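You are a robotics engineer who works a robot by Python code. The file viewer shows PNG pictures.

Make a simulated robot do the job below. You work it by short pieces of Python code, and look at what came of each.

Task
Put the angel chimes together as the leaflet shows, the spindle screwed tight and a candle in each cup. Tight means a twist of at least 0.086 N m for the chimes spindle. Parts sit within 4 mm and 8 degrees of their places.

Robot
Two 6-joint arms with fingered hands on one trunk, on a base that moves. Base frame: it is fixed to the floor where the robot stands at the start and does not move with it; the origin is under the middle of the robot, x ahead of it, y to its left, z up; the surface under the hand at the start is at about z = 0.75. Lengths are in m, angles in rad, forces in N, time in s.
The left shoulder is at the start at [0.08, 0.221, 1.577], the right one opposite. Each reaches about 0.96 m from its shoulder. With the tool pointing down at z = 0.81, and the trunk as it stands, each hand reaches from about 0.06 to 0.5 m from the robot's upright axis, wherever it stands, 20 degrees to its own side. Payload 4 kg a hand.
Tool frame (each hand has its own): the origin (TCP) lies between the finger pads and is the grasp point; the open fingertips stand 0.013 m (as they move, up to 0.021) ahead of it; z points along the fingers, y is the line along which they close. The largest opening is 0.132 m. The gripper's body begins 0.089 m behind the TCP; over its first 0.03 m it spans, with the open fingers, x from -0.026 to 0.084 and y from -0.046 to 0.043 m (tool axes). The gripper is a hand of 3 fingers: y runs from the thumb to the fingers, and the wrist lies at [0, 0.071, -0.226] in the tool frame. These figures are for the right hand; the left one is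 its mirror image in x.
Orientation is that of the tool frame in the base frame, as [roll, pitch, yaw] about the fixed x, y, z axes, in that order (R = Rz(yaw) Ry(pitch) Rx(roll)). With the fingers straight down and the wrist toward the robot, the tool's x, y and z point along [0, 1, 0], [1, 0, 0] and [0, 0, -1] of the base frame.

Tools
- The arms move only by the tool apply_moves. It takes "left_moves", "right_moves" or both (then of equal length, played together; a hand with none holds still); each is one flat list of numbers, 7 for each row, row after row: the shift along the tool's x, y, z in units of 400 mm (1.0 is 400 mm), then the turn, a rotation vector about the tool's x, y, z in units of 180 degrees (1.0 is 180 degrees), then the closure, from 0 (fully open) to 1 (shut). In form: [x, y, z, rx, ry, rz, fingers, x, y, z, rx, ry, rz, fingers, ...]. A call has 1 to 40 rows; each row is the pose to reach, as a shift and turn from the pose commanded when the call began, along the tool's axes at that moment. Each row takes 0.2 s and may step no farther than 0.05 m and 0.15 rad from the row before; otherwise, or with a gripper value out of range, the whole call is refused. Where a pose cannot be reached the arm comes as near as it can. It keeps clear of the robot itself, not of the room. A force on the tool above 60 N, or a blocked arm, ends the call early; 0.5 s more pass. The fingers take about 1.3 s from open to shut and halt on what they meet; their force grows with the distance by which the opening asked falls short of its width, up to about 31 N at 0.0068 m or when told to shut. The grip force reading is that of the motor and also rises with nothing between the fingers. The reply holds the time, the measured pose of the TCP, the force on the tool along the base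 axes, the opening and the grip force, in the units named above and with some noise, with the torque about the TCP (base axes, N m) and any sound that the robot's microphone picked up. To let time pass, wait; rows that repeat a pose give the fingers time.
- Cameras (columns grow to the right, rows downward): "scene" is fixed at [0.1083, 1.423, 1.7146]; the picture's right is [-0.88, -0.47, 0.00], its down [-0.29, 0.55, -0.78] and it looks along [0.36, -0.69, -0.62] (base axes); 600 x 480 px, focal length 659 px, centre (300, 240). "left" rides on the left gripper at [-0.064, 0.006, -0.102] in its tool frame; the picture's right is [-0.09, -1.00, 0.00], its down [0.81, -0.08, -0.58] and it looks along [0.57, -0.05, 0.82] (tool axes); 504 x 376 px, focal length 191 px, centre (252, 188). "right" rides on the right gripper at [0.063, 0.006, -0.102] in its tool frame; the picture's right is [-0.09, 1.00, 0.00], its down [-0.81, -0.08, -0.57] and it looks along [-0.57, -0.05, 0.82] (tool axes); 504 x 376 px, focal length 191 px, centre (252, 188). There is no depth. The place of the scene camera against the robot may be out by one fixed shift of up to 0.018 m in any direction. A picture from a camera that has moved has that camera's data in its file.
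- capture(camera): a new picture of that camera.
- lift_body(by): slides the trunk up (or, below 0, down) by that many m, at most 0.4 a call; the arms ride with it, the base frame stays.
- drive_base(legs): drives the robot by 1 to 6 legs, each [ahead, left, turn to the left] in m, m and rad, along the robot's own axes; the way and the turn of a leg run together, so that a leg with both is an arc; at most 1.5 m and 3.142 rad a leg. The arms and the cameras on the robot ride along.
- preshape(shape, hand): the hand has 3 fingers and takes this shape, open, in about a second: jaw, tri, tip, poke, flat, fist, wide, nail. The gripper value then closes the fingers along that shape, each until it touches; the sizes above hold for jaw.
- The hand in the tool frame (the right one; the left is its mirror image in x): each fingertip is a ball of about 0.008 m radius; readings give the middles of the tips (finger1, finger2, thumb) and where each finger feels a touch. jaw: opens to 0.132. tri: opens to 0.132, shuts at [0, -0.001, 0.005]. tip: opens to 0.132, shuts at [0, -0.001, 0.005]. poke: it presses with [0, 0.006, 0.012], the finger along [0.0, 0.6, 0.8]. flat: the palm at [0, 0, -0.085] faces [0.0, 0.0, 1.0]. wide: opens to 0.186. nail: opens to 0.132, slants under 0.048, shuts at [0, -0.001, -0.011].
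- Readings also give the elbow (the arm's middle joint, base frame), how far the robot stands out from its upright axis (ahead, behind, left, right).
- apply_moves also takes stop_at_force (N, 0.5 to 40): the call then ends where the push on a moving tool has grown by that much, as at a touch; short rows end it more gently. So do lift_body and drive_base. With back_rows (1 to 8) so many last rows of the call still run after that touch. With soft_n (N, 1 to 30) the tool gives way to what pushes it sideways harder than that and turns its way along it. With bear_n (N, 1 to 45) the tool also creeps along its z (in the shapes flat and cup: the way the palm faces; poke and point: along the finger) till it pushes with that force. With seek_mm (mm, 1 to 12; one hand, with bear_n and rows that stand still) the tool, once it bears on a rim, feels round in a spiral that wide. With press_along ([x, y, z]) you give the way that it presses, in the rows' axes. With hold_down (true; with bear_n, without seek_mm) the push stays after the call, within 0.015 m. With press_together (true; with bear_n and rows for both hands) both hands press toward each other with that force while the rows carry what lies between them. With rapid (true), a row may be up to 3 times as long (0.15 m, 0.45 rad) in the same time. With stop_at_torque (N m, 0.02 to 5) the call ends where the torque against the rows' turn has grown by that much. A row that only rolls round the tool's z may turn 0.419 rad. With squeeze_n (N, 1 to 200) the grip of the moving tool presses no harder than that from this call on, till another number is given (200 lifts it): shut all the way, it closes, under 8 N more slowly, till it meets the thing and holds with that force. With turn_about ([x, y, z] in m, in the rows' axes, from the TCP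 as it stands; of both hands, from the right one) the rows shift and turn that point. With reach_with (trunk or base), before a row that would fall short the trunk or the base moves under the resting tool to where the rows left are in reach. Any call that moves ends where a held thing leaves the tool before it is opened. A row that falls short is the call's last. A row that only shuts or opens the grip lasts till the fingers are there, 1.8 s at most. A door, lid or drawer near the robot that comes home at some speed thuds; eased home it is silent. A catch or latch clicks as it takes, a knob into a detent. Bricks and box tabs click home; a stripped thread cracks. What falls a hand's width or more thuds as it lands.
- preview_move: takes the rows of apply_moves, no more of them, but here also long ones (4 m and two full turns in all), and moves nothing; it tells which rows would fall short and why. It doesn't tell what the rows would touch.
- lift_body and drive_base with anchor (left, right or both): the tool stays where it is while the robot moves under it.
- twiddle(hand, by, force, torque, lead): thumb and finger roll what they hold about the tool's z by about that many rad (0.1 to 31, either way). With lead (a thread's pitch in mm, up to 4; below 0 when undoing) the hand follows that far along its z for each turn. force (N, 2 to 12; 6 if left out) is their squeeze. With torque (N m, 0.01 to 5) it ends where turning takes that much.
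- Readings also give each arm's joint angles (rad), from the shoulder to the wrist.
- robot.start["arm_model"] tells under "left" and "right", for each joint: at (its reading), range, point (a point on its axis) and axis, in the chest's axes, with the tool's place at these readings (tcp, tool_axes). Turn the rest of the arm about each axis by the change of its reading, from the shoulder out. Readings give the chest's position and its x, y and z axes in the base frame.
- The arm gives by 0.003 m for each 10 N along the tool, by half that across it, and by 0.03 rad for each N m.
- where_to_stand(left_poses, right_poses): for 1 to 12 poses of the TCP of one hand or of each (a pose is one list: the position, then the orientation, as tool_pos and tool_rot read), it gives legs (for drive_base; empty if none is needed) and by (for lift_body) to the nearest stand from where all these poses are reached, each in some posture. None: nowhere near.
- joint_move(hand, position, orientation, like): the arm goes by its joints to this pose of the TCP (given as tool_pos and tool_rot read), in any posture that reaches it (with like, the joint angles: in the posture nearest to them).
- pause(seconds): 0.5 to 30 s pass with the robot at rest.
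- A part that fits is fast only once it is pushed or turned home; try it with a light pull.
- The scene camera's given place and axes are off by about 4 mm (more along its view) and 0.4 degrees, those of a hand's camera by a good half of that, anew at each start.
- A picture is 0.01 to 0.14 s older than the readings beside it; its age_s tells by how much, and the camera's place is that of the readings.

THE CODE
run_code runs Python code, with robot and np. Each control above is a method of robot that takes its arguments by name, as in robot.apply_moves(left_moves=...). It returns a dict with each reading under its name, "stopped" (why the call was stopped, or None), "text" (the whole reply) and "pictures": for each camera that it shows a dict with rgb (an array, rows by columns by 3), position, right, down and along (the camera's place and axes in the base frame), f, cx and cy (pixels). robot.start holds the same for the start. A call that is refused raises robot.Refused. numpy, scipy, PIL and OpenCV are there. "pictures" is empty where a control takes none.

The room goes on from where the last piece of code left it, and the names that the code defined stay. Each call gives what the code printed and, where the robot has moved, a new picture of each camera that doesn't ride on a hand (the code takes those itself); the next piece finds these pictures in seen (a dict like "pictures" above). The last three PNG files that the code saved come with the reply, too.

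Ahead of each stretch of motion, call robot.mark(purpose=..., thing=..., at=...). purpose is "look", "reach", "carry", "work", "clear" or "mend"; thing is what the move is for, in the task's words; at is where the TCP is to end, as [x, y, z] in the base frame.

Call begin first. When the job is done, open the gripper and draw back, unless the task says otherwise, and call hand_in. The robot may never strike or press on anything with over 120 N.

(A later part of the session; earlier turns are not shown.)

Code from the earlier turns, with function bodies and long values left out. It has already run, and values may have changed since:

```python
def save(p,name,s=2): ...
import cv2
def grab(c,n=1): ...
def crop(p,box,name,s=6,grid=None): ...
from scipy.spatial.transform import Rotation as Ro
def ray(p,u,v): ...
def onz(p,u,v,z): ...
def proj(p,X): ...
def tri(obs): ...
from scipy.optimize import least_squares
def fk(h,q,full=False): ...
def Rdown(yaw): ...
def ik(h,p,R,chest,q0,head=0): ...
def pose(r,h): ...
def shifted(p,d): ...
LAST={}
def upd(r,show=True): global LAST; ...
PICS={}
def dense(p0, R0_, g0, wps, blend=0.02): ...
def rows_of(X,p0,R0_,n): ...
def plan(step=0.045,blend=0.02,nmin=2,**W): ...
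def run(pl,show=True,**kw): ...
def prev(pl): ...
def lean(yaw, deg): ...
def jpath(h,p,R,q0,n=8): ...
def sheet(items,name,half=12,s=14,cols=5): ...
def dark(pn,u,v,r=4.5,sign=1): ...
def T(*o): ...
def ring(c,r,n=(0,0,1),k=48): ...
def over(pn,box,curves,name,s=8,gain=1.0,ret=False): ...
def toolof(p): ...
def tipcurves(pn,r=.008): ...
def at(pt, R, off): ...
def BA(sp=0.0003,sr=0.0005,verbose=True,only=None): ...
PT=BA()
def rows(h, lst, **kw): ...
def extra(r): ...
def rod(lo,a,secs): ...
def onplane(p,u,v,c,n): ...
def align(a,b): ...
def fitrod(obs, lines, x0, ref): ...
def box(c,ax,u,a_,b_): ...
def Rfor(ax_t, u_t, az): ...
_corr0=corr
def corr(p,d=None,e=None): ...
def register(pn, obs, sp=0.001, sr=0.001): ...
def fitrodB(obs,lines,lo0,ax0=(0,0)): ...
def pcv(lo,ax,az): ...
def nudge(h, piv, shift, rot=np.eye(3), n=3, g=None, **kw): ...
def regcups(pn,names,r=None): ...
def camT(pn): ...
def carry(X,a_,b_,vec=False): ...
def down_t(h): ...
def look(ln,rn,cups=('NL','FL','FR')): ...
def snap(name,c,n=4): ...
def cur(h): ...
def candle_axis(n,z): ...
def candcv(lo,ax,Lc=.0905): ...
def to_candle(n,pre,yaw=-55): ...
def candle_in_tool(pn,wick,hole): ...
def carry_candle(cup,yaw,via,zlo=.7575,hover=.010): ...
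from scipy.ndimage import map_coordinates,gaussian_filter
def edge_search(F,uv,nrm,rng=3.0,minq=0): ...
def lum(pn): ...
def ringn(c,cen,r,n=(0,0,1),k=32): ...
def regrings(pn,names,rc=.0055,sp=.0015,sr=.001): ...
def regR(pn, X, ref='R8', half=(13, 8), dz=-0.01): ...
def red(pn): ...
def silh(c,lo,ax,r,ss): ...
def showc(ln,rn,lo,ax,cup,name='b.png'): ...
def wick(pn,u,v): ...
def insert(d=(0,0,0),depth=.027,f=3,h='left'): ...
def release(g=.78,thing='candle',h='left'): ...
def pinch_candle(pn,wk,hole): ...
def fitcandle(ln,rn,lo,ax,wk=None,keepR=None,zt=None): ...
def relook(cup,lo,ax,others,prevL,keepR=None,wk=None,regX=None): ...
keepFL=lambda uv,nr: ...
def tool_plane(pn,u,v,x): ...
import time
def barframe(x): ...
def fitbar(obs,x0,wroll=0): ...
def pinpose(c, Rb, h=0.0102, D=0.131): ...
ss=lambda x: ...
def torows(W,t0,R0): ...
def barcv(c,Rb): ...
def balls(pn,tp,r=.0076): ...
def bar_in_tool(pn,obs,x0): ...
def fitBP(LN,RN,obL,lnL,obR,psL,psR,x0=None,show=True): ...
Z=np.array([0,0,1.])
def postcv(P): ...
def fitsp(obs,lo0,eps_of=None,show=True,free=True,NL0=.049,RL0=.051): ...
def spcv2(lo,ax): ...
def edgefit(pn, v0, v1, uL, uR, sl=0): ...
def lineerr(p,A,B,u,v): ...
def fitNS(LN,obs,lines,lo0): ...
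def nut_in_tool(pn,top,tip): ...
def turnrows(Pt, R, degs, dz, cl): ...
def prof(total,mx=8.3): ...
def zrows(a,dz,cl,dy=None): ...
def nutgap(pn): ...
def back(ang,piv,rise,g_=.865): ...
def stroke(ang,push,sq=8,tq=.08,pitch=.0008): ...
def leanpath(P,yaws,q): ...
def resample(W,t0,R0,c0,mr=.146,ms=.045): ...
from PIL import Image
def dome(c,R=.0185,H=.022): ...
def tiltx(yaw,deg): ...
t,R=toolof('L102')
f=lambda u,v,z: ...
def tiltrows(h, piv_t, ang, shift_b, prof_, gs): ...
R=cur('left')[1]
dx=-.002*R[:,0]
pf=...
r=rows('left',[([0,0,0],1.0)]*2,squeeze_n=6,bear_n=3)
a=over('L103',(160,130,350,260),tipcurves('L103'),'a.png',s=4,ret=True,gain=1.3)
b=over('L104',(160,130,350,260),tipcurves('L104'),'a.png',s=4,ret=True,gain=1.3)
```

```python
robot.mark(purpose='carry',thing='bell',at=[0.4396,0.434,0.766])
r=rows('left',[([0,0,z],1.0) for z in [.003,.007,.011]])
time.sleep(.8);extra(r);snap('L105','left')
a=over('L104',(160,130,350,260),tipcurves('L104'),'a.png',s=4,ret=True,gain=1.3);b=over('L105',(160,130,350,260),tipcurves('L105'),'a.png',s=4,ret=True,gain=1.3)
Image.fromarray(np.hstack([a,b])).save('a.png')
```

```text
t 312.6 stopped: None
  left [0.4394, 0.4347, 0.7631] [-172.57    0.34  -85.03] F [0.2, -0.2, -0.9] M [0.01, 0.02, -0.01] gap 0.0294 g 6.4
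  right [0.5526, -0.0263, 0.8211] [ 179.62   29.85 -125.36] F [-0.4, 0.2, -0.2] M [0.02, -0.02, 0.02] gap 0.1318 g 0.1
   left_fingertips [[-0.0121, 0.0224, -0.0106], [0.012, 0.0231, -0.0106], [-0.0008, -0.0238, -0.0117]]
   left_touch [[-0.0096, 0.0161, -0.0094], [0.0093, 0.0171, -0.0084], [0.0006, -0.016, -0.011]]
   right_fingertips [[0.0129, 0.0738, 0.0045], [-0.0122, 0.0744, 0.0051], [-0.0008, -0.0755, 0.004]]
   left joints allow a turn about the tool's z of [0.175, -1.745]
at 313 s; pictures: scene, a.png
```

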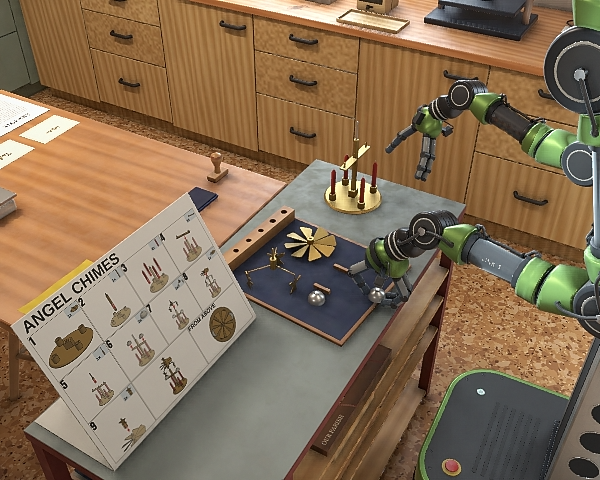

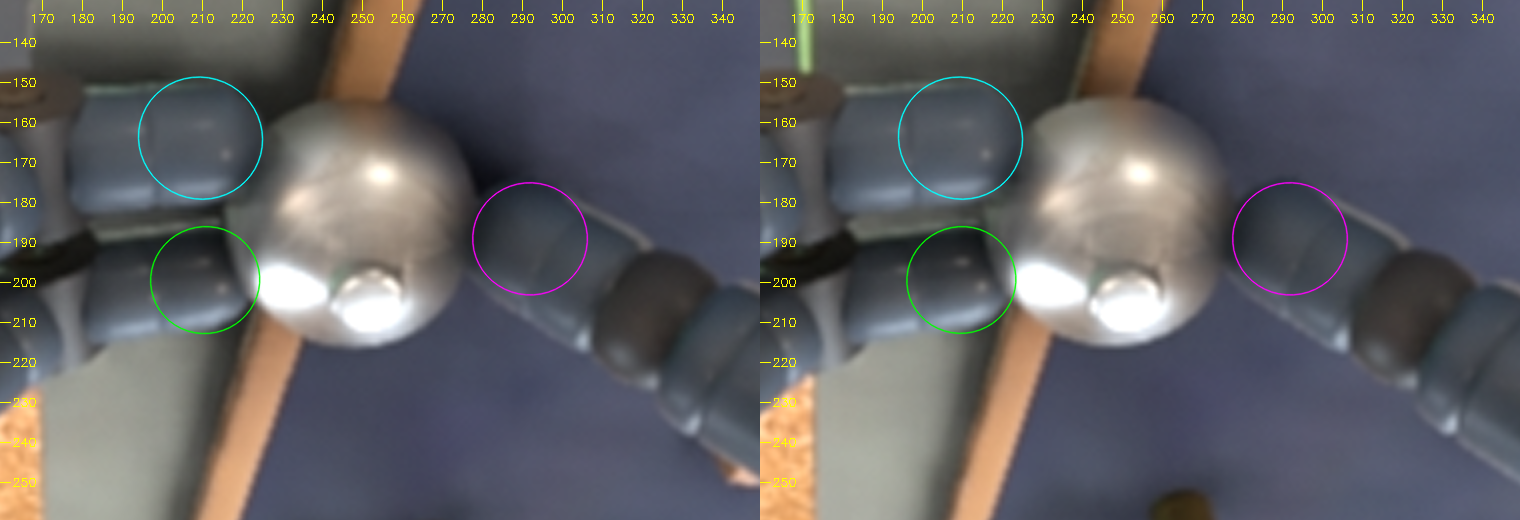

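```python
def silpts(pn,c0,r0,angs,sign=None,w=4):
    L=gaussian_filter(lum(pn),.5);out=[]
    for a in np.radians(angs):
        rr=np.arange(r0-w,r0+w,.1);u=c0[0]+rr*np.cos(a);v=c0[1]+rr*np.sin(a)
        s=map_coordinates(L,[v,u],order=3);g=np.abs(np.gradient(np.log(s+8)));k=np.argmax(g);out.append((u[k],v[k]))
    return np.array(out)
def bellpts(c,ax,R_=.0185,H=.0205,n=14,k=72):
    return np.vstack([ring(c+ax*H*np.sin(a),R_*np.cos(a),ax,k) for a in np.linspace(0,np.pi/2,n)])
def hulld(uv,P):
    h=cv2.convexHull(uv.astype(np.float32));return np.array([cv2.pointPolygonTest(h,(float(a),float(b)),True) for a,b in P])
t4,R4=toolof('L104');t4r,R4r=PICS['L104']['tool'];print(t4,t4r)
AXB=Ro.from_matrix([R4,R4r]).mean().as_matrix().T@Z;print('axis in tool',AXB)
P=silpts('L105',(247.2,185),31,list(range(-130,-10,10))+list(range(40,135,10)))
t5,R5=toolof('L105');p5=_corr0('L105')
zr=.758-.7544
def res(x):
    c=np.array([x[0],x[1],0]);c=c+AXB*(zr-c@AXB)
    return hulld(proj(p5,t5+bellpts(c,AXB,x[2],x[3])@R5.T),P)
s=least_squares(res,[0.0001,.001,.0185,.0205],diff_step=None,x_scale=.001,loss='soft_l1',f_scale=.4,jac=lambda x:np.array([(res(x+e)-res(x-e))/2e-4 for e in np.eye(4)*1e-4]).T)
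print(s.x,res(s.x).round(1))
CB=np.array([s.x[0],s.x[1],0]);CB=CB+AXB*(zr-CB@AXB);RB,HB=s.x[2:];print(CB)
over('L105',(205,140,295,230),[ring(t5+R5@CB,RB,R5@AXB),ring(t5+R5@(CB+AXB*(HB+.002)),.004,R5@AXB)],'a.png',s=12,gain=1.2)
print(corr('R98')['position'])
```

```text
[0.4389 0.4328 0.7548] [0.4396 0.434  0.7544]
axis in tool [-0.0039 -0.131  -0.9914]
[0.0009 0.0026 0.0178 0.0245] [ 0.3 -0.4 -0.4 -0.1  0.3  0.5 -0.1  0.1 -0.1 -0.3  0.   1.6 -0.5 -0.3 -0.   0.2  0.2  0.2 -0.1 -0.4  3.4 -0.2]
[ 0.0009  0.0021 -0.0039]
[ 0.4856 -0.1082  0.8796]
at 313 s; pictures: a.png
```

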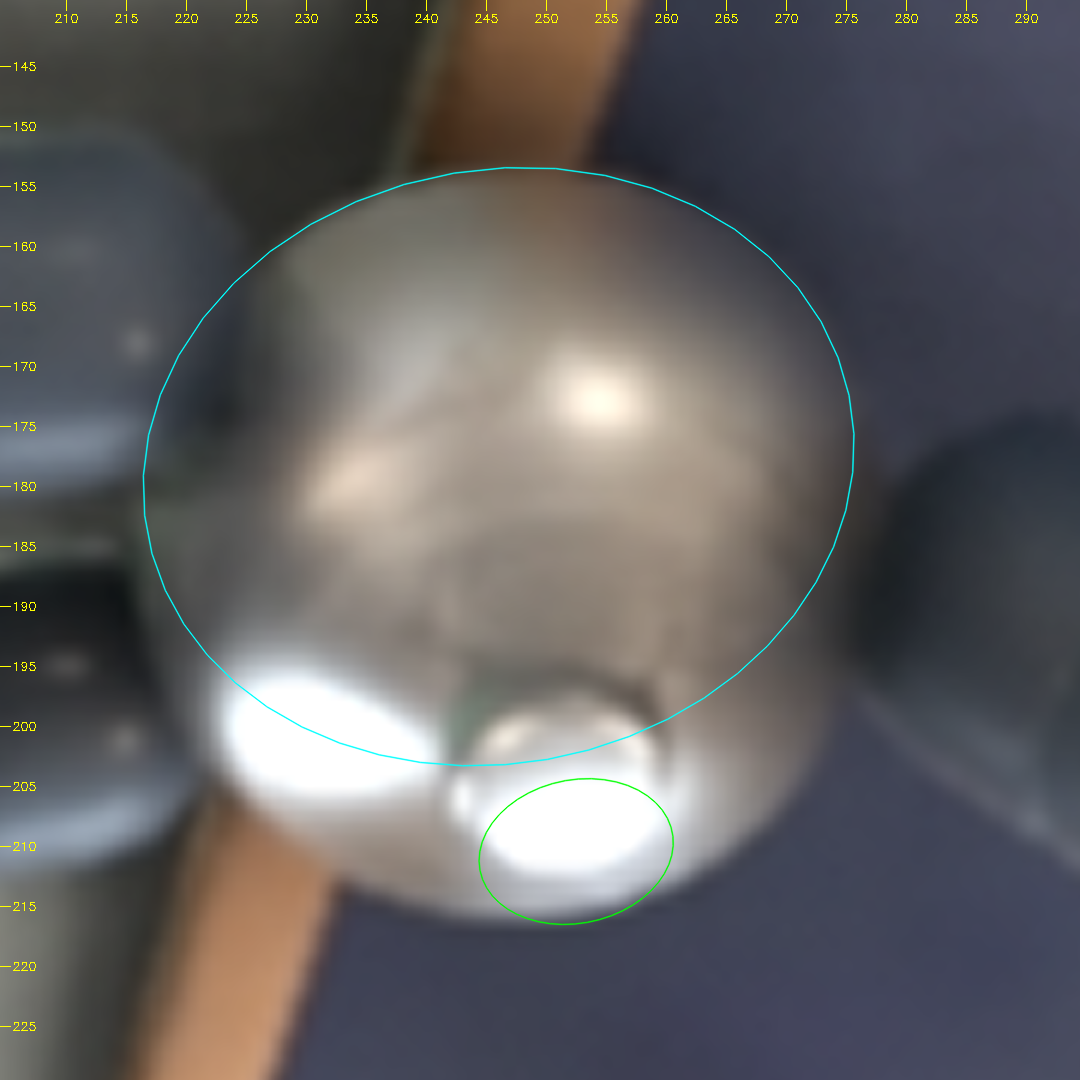

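```python
def Rup(yaw,ax): R=Rdown(yaw);return align(R@ax,Z)@R
PINR=np.array([.6432,.0398,.888]);PINL=np.array([.6462,.1528,.888])
W=[(at([.445,.425,.82],Rup(-83,AXB),CB),Rup(-83,AXB)),(at([.52,.17,.93],Rup(-68,AXB),CB),Rup(-68,AXB)),(at([.575,.05,.942],Rup(-61,AXB),CB),Rup(-61,AXB)),(at(PINR+[0,0,.048],Rup(-60,AXB),CB),Rup(-60,AXB))]
pl=plan(step=.04,blend=.04,left=W);r=prev(pl)
if 'every row is in reach' in r['text']:
    robot.mark(purpose='carry',thing='bell',at=W[-1][0].tolist())
    r=run(pl);time.sleep(.7);extra(r);snap('L106','left');snap('R106','right');snap('S35','scene')
    regR('R106',PT['FR'])
    over('L106',(170,90,370,240),[PINR,PINR-[0,0,.0135],PINL],'a.png',s=7,gain=1.1)
    over('R106',(190,240,330,350),[PINR,PINR-[0,0,.0135],PINL],'b.png',s=10,gain=1.1)
```

```text
[19] every row is in reach
left fingertips at the last pose, as now bent (base frame): [[0.617, 0.04, 0.942], [0.628, 0.019, 0.941], [0.663, 0.053, 0.949]]
t 317.7 stopped: None
  left [0.6439, 0.041, 0.9342] [-172.46    0.    -60.5 ] F [0.2, -0.3, -0.2] M [0.04, -0.03, -0.01] gap 0.0292 g 5.8
  right [0.5532, -0.0274, 0.8202] [ 179.62   30.08 -125.31] F [-0.1, 0.0, -0.1] M [-0.01, 0.02, 0.01] gap 0.1318 g 0.1
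   left_fingertips [[-0.0121, 0.0224, -0.0106], [0.0129, 0.0228, -0.0113], [-0.0003, -0.0231, -0.0116]]
   left_touch [[-0.0089, 0.0166, -0.0098], [0.0084, 0.0169, -0.0102], [-0.0001, -0.017, -0.0096]]
   right_fingertips [[0.0129, 0.0738, 0.0045], [-0.0122, 0.0744, 0.0051], [-0.0008, -0.0755, 0.004]]
   left joints allow a turn about the tool's z of [1.047, -0.349]
R106 shift [ 0.13 -0.17]
at 318 s; pictures: scene, a.png, b.png
```

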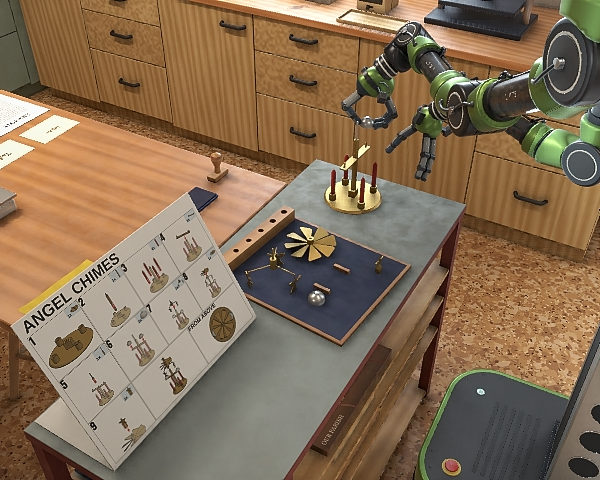

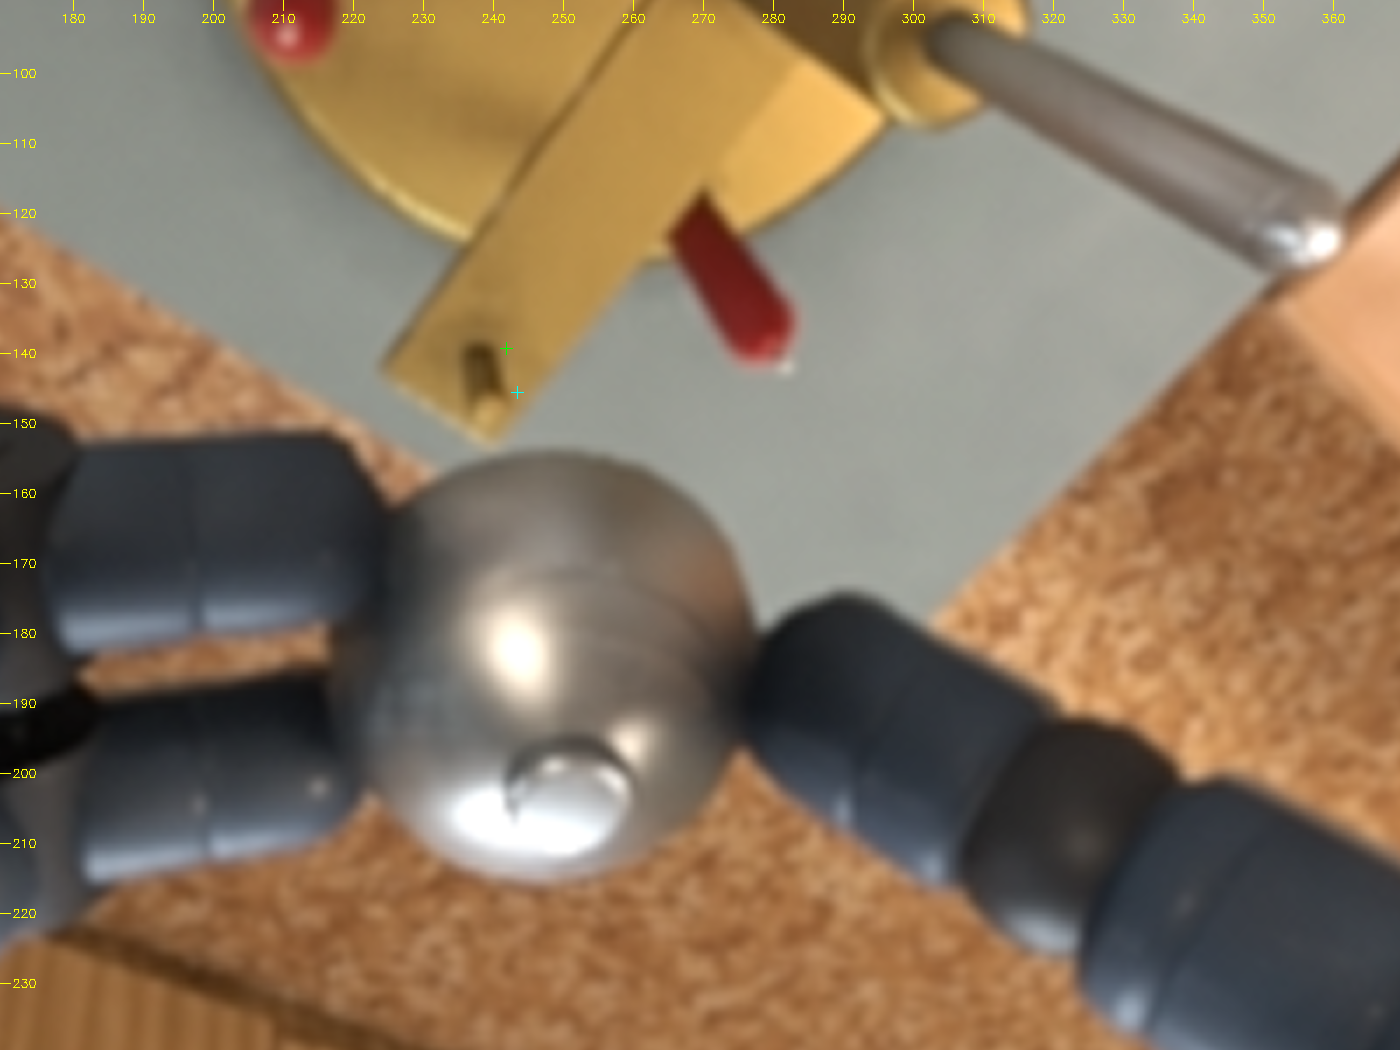

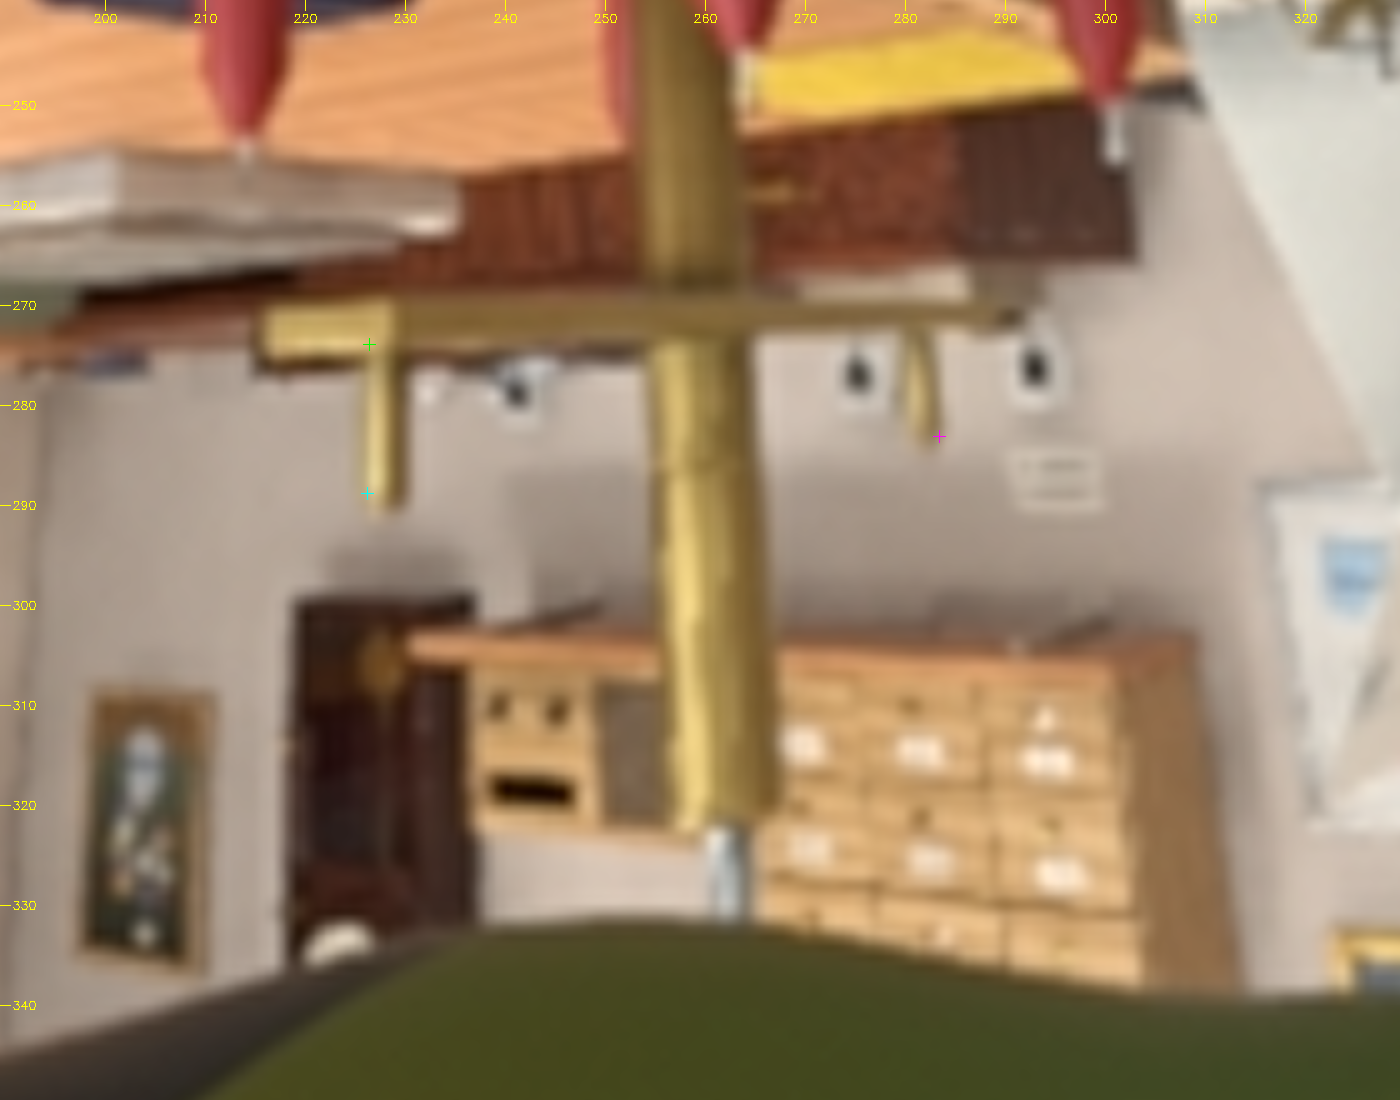

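```python
t,R=toolof('L106');print(t,LAST['left_tool_pos'])
c=t+R@CB;print('bell',c,R@AXB)
for z in [.887,.889]:
    q=onz(_corr0('L106'),239.3,148.5,z);print(z,q,q-c)
q=onz(_corr0('L106'),238,140.7,.8745);print(q,q-c)
print('tri',T(('L106',239.3,148.5),('R106',227.8,290.3)))
print('rod tip',onz(_corr0('L106'),356,122,.971),'nut top',onz(_corr0('L106'),304.5,96,.922))
print('FR wick',onz(_corr0('L106'),281.7,142,.859))
over('L106',(215,125,265,165),[],'a.png',s=24,gain=1.1)
```

```text
[0.6429 0.0398 0.9345] [0.6439, 0.041, 0.9342]
bell [0.6411 0.0378 0.9381] [-0.0016  0.0023  1.    ]
0.887 [0.6421 0.0356 0.887 ] [ 0.001  -0.0022 -0.0511]
0.889 [0.6415 0.0363 0.889 ] [ 0.0004 -0.0015 -0.0491]
[0.6411 0.0369 0.8745] [ 0.     -0.0009 -0.0636]
tri (array([0.6403, 0.0375, 0.8897]), [[-0.3, -1.6], [-1.2, 0.7]])
rod tip [0.6451 0.0937 0.971 ] nut top [0.6451 0.0928 0.922 ]
FR wick [0.683  0.0539 0.859 ]
at 318 s; pictures: a.png
```

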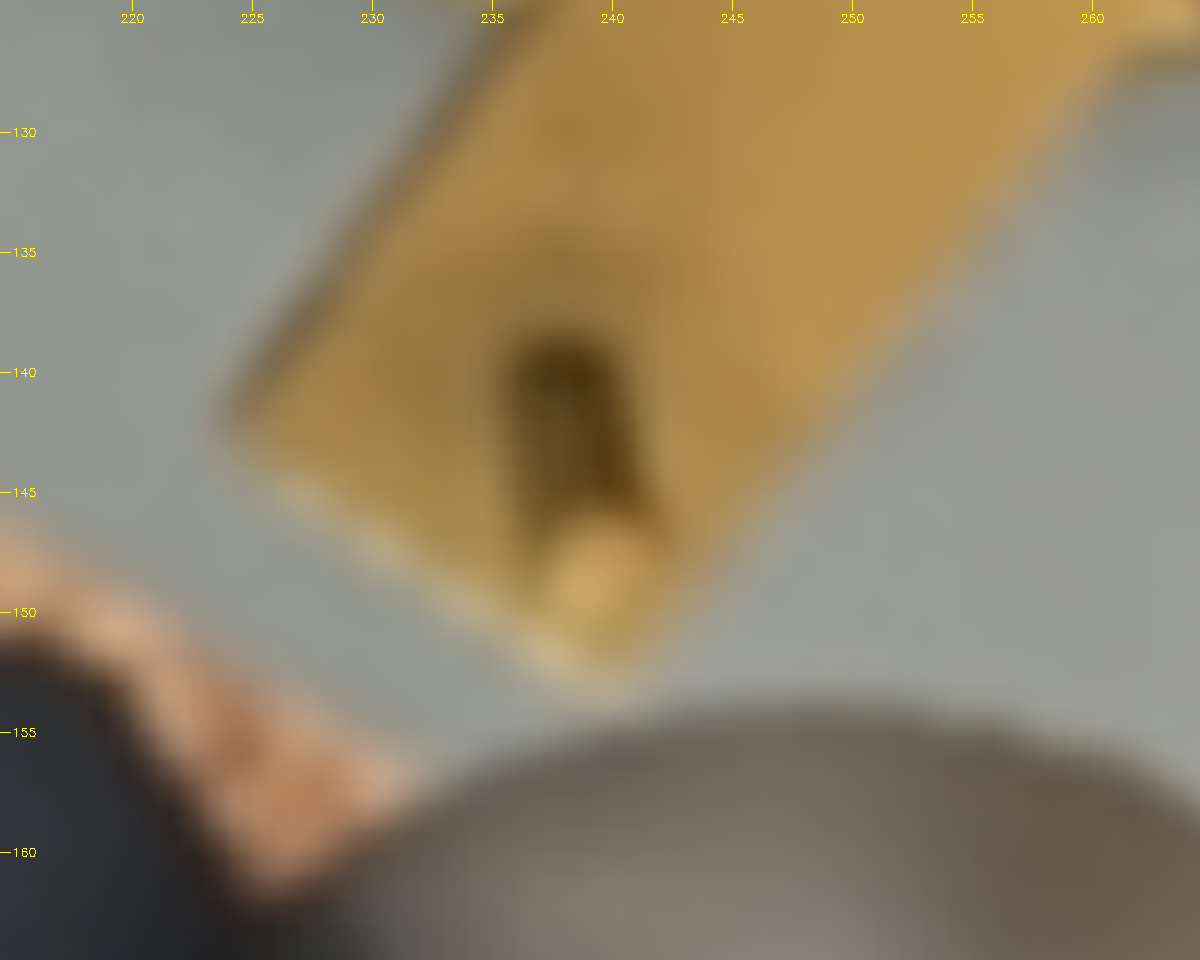

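```python
robot.mark(purpose='carry',thing='bell',at=[0.6442,0.0397,0.890])
d=np.array([.0003,-.0013,-.044])
r=rows('left',[(d*ss(k/4),1.0) for k in range(1,5)]);time.sleep(.7)
snap('L107','left');snap('R107','right');regR('R107',PT['FR'])
t,R=toolof('L107');c=t+R@CB;print(c)
over('R107',(180,250,290,340),[ring(c,RB),c],'b.png',s=12,gain=1.1)
over('L107',(170,90,370,240),[],'a.png',s=7,gain=1.1)
```

```text
t 319.1 stopped: None
  left [0.6436, 0.0405, 0.8897] [-172.57    0.    -60.5 ] F [-0.1, 0.6, 0.5] M [0.0, -0.04, -0.01] gap 0.0291 g 5.9
  right [0.5531, -0.0274, 0.8203] [ 179.62   30.08 -125.31] F [0.6, -0.3, 0.2] M [0.0, 0.0, -0.01] gap 0.1318 g 0.0
R107 shift [ 0.09 -0.27]
[0.6424 0.0368 0.8924]
at 319 s; pictures: scene, b.png, a.png
```

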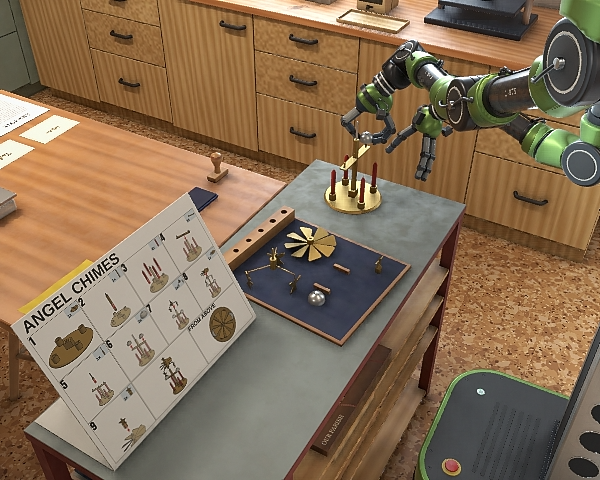

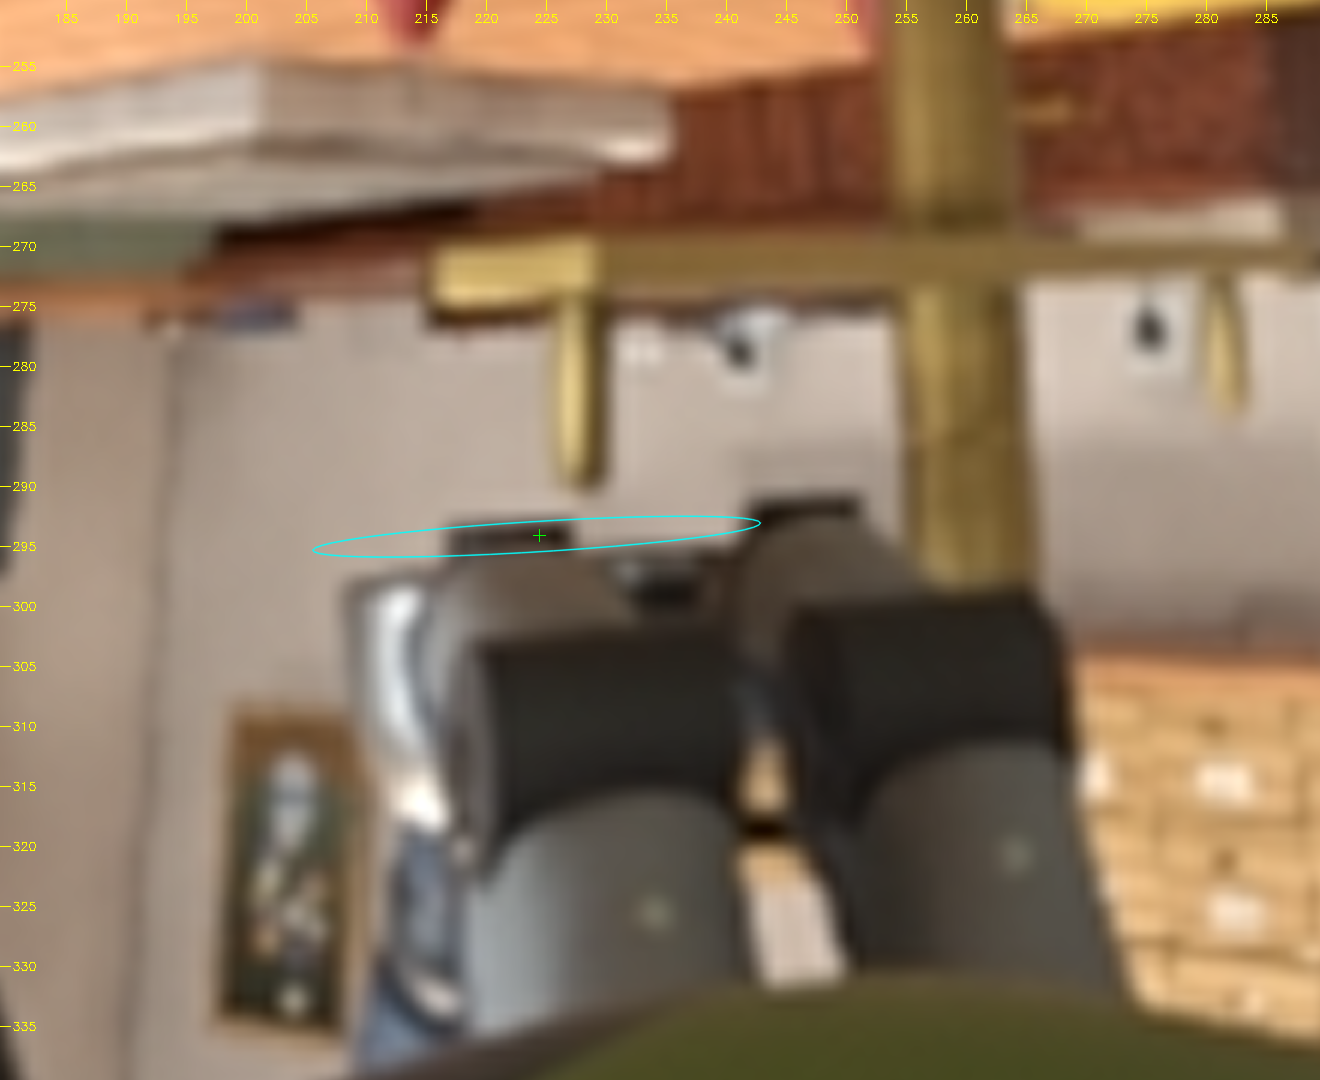

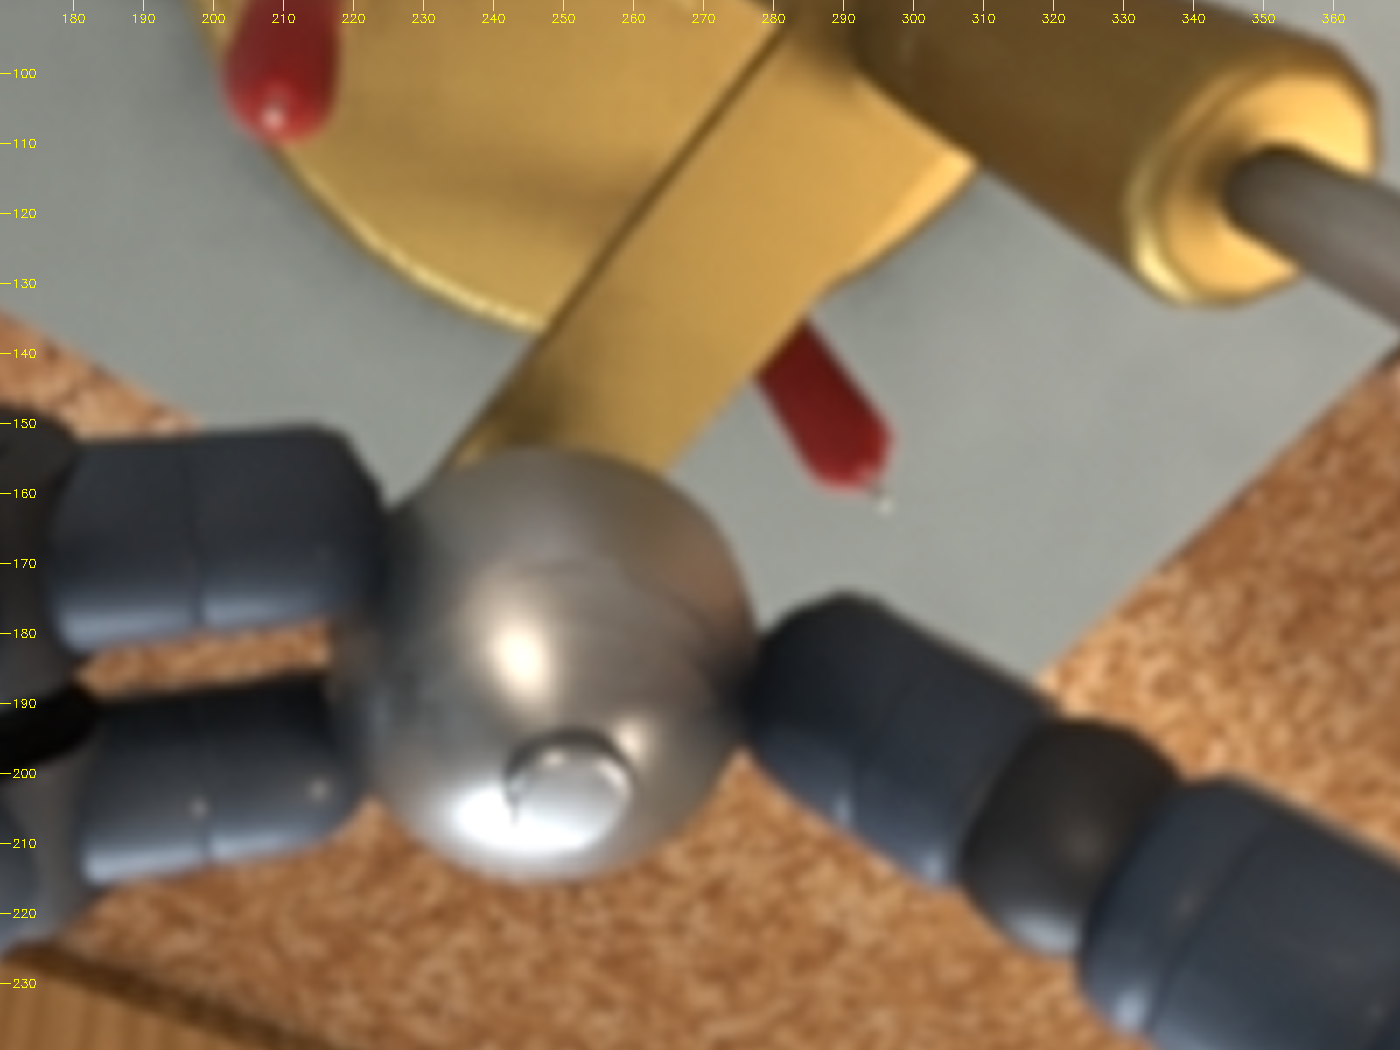

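```python
for pn,edges,zoff in [('L106',[[(261.5,92),(225,142)],[(278,108),(243,149.5)]],-.0636),('L107',[[(279,97),(235.5,155)],[(284,135),(265,156)]],-.0192)]:
    t,R=toolof(pn);c=t+R@CB;zz=c[2]+zoff
    xs=[]
    for e in edges:
        a,b=[onz(_corr0(pn),u,v,zz)-c for u,v in e];print(pn,a.round(4),b.round(4))
        xs.append(b[0]-b[1]*np.tan(np.radians(2.5)))
    print(xs,np.mean(xs))
t,R=toolof('L107');c=t+R@CB
print('nut',onz(_corr0('L107'),350,116.5,c[2]-.0057+.0335)-c)
t,R=toolof('L106');c=t+R@CB
print('nut',onz(_corr0('L106'),304.5,96,c[2]-.050+.0335)-c)
print(corr('R107')['right'])
```

```text
L106 [-0.0057  0.0415 -0.0636] [-0.0089 -0.0078 -0.0636]
L106 [ 0.0126  0.0396 -0.0636] [ 0.0083 -0.0055 -0.0636]
[np.float64(-0.008558636673795948), np.float64(0.008548426929675591)] -5.104872060178109e-06
L107 [-0.0067  0.0467 -0.0192] [-0.0086  0.0035 -0.0192]
L107 [ 0.0103  0.0313 -0.0192] [ 0.0087  0.0132 -0.0192]
[np.float64(-0.008793562003878232), np.float64(0.008123051881322087)] -0.0003352550612780725
nut [0.0044 0.0566 0.0278]
nut [ 0.0042  0.0551 -0.0165]
[-0.7653  0.6422  0.0454]
at 319 s; pictures: none, as the robot has not moved
```

```python
robot.mark(purpose='carry',thing='bell',at=[0.6432,0.041,0.871])
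d=np.array([-.0005,.0005,0])
r=rows('left',[(d-[0,0,z],1.0) for z in [.002,.005,.008,.011,.014,.017,.019,.021]],stop_at_force=2);time.sleep(.7);extra(r)
snap('L108','left');snap('R108','right');regR('R108',PT['FR'])
over('R108',(180,230,300,340),[],'b.png',s=10,gain=1.1)
over('L108',(170,90,400,240),[],'a.png',s=6,gain=1.1)
```

```text
t 321.0 stopped: None
  left [0.6428, 0.0411, 0.8679] [-172.46   -0.11  -60.56] F [-0.1, -0.1, 1.7] M [-0.04, 0.02, 0.0] gap 0.0291 g 6.3
  right [0.5532, -0.0275, 0.8203] [ 179.62   30.08 -125.31] F [0.1, -0.2, 0.2] M [-0.02, 0.0, 0.02] gap 0.1318 g 0.1
   left_fingertips [[-0.0114, 0.0215, -0.0103], [0.0129, 0.0228, -0.0113], [-0.0003, -0.0231, -0.0116]]
   left_touch [[-0.0088, 0.0161, -0.0092], [0.0093, 0.0167, -0.0093], [0.0003, -0.0164, -0.0101]]
   right_fingertips [[0.0129, 0.0738, 0.0045], [-0.0122, 0.0744, 0.0051], [-0.0008, -0.0755, 0.004]]
   left joints allow a turn about the tool's z of [1.047, 0.0]
R108 shift [ 0.13 -0.25]
at 321 s; pictures: scene, b.png, a.png
```

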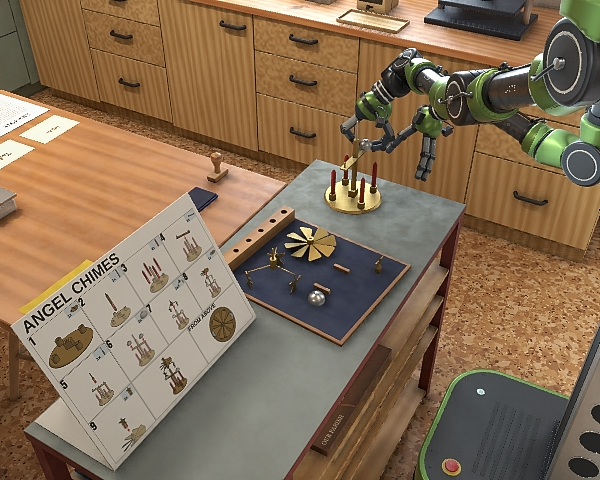

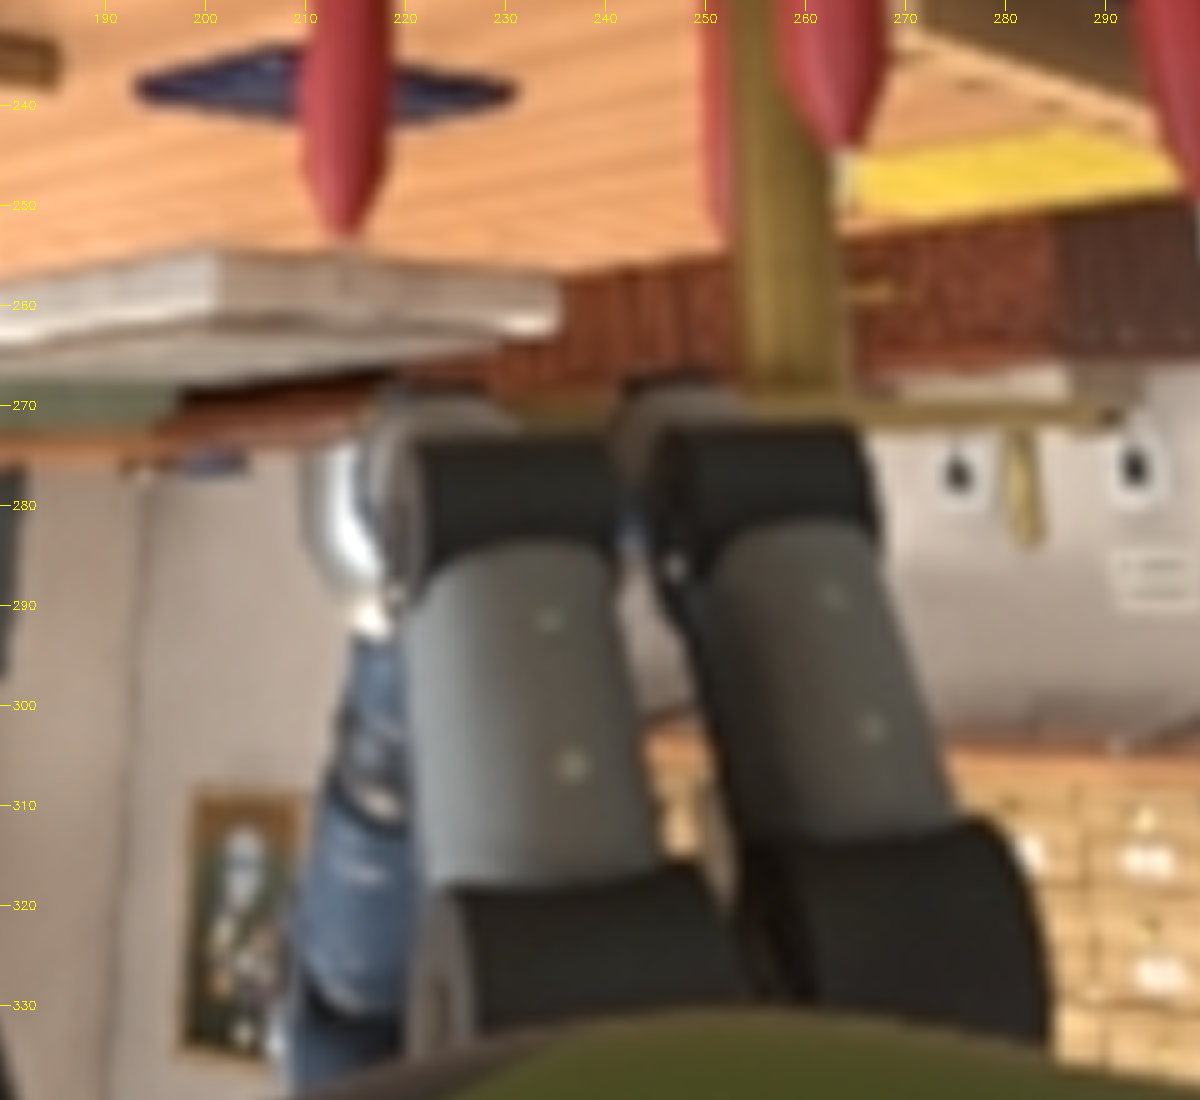

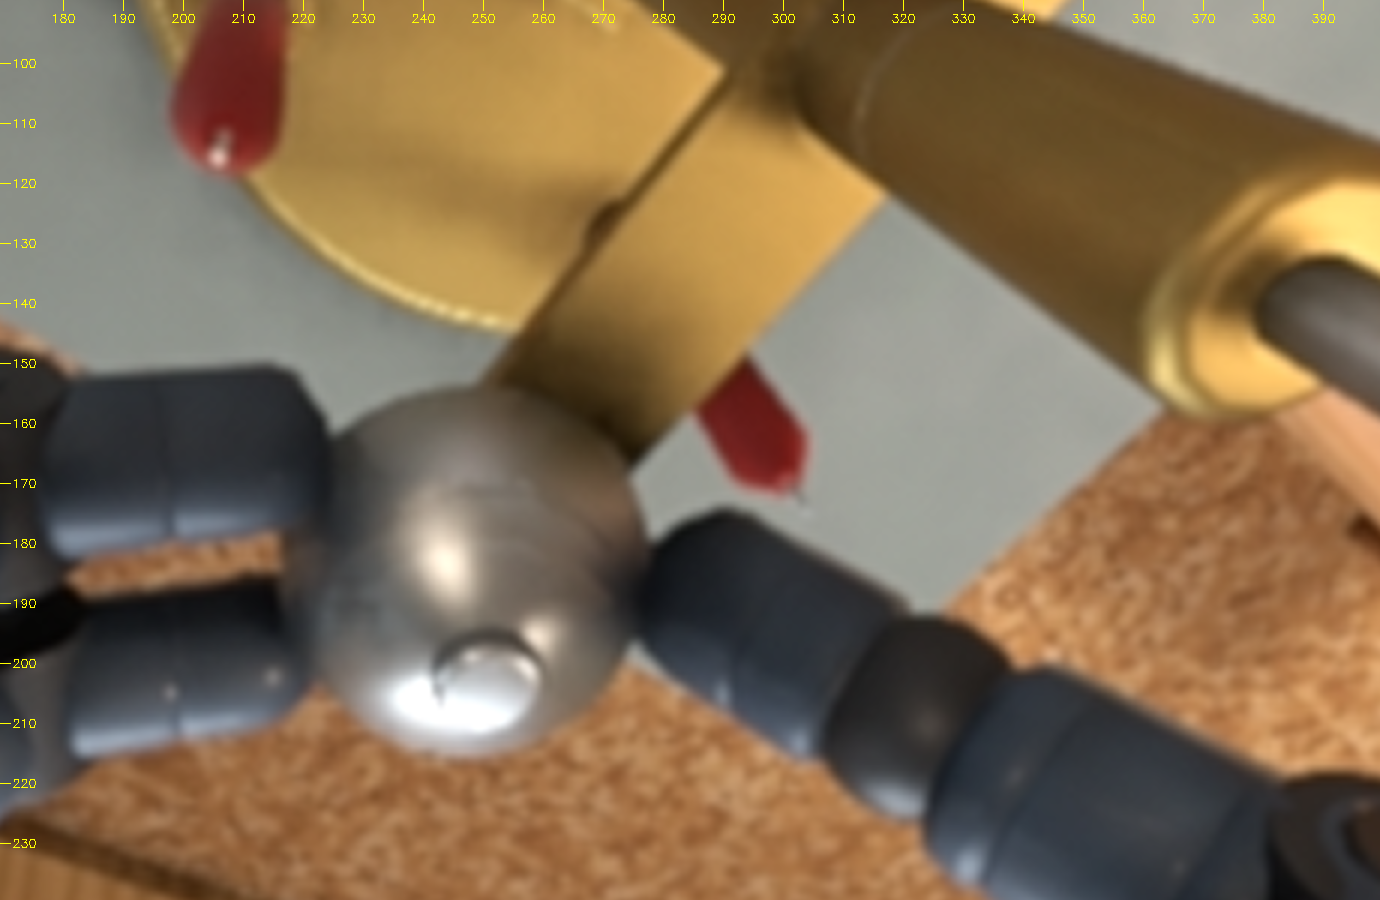

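```python
snap('S36','scene')
over('L98',(320,130,504,340),[],'a.png',s=6,gain=1.4)
over('S36',(235,215,345,315),[],'b.png',s=12,gain=1.2)
print([k for k in PICS if k[0]=='L'])
```

```text
['L0', 'L1', 'L2', 'L3', 'L3b', 'L4', 'L5', 'L6', 'L7', 'L8', 'L9', 'L10', 'L11', 'L12', 'L13', 'L14', 'L15', 'L16', 'L17', 'L18', 'L19', 'L20', 'L21', 'L22', 'L23', 'L24', 'L25', 'L26', 'L27', 'L28', 'L29', 'L31', 'L32', 'L33', 'L34', 'L35', 'L41', 'L42', 'L43', 'L44', 'L45', 'L46', 'L47', 'L48', 'L49', 'L50', 'L51', 'L52', 'L53', 'L54', 'L55', 'L56', 'L57', 'L58', 'L59', 'L60', 'L61', 'L62', 'L63', 'L64', 'L65', 'L66', 'L67', 'L68', 'L69', 'L70', 'L71', 'L72', 'L73', 'L74', 'L75', 'L76', 'L77', 'L78', 'L79', 'L80', 'L81', 'L82', 'L83', 'L84', 'L85', 'L86', 'L87', 'L88', 'L89', 'L90', 'L91', 'L92', 'L93', 'L94', 'L95', 'L96', 'L97', 'L98', 'L99', 'L100', 'L101', 'L102', 'L103', 'L104', 'L105', 'L106', 'L107', 'L108']
at 321 s; pictures: a.png, b.png
```

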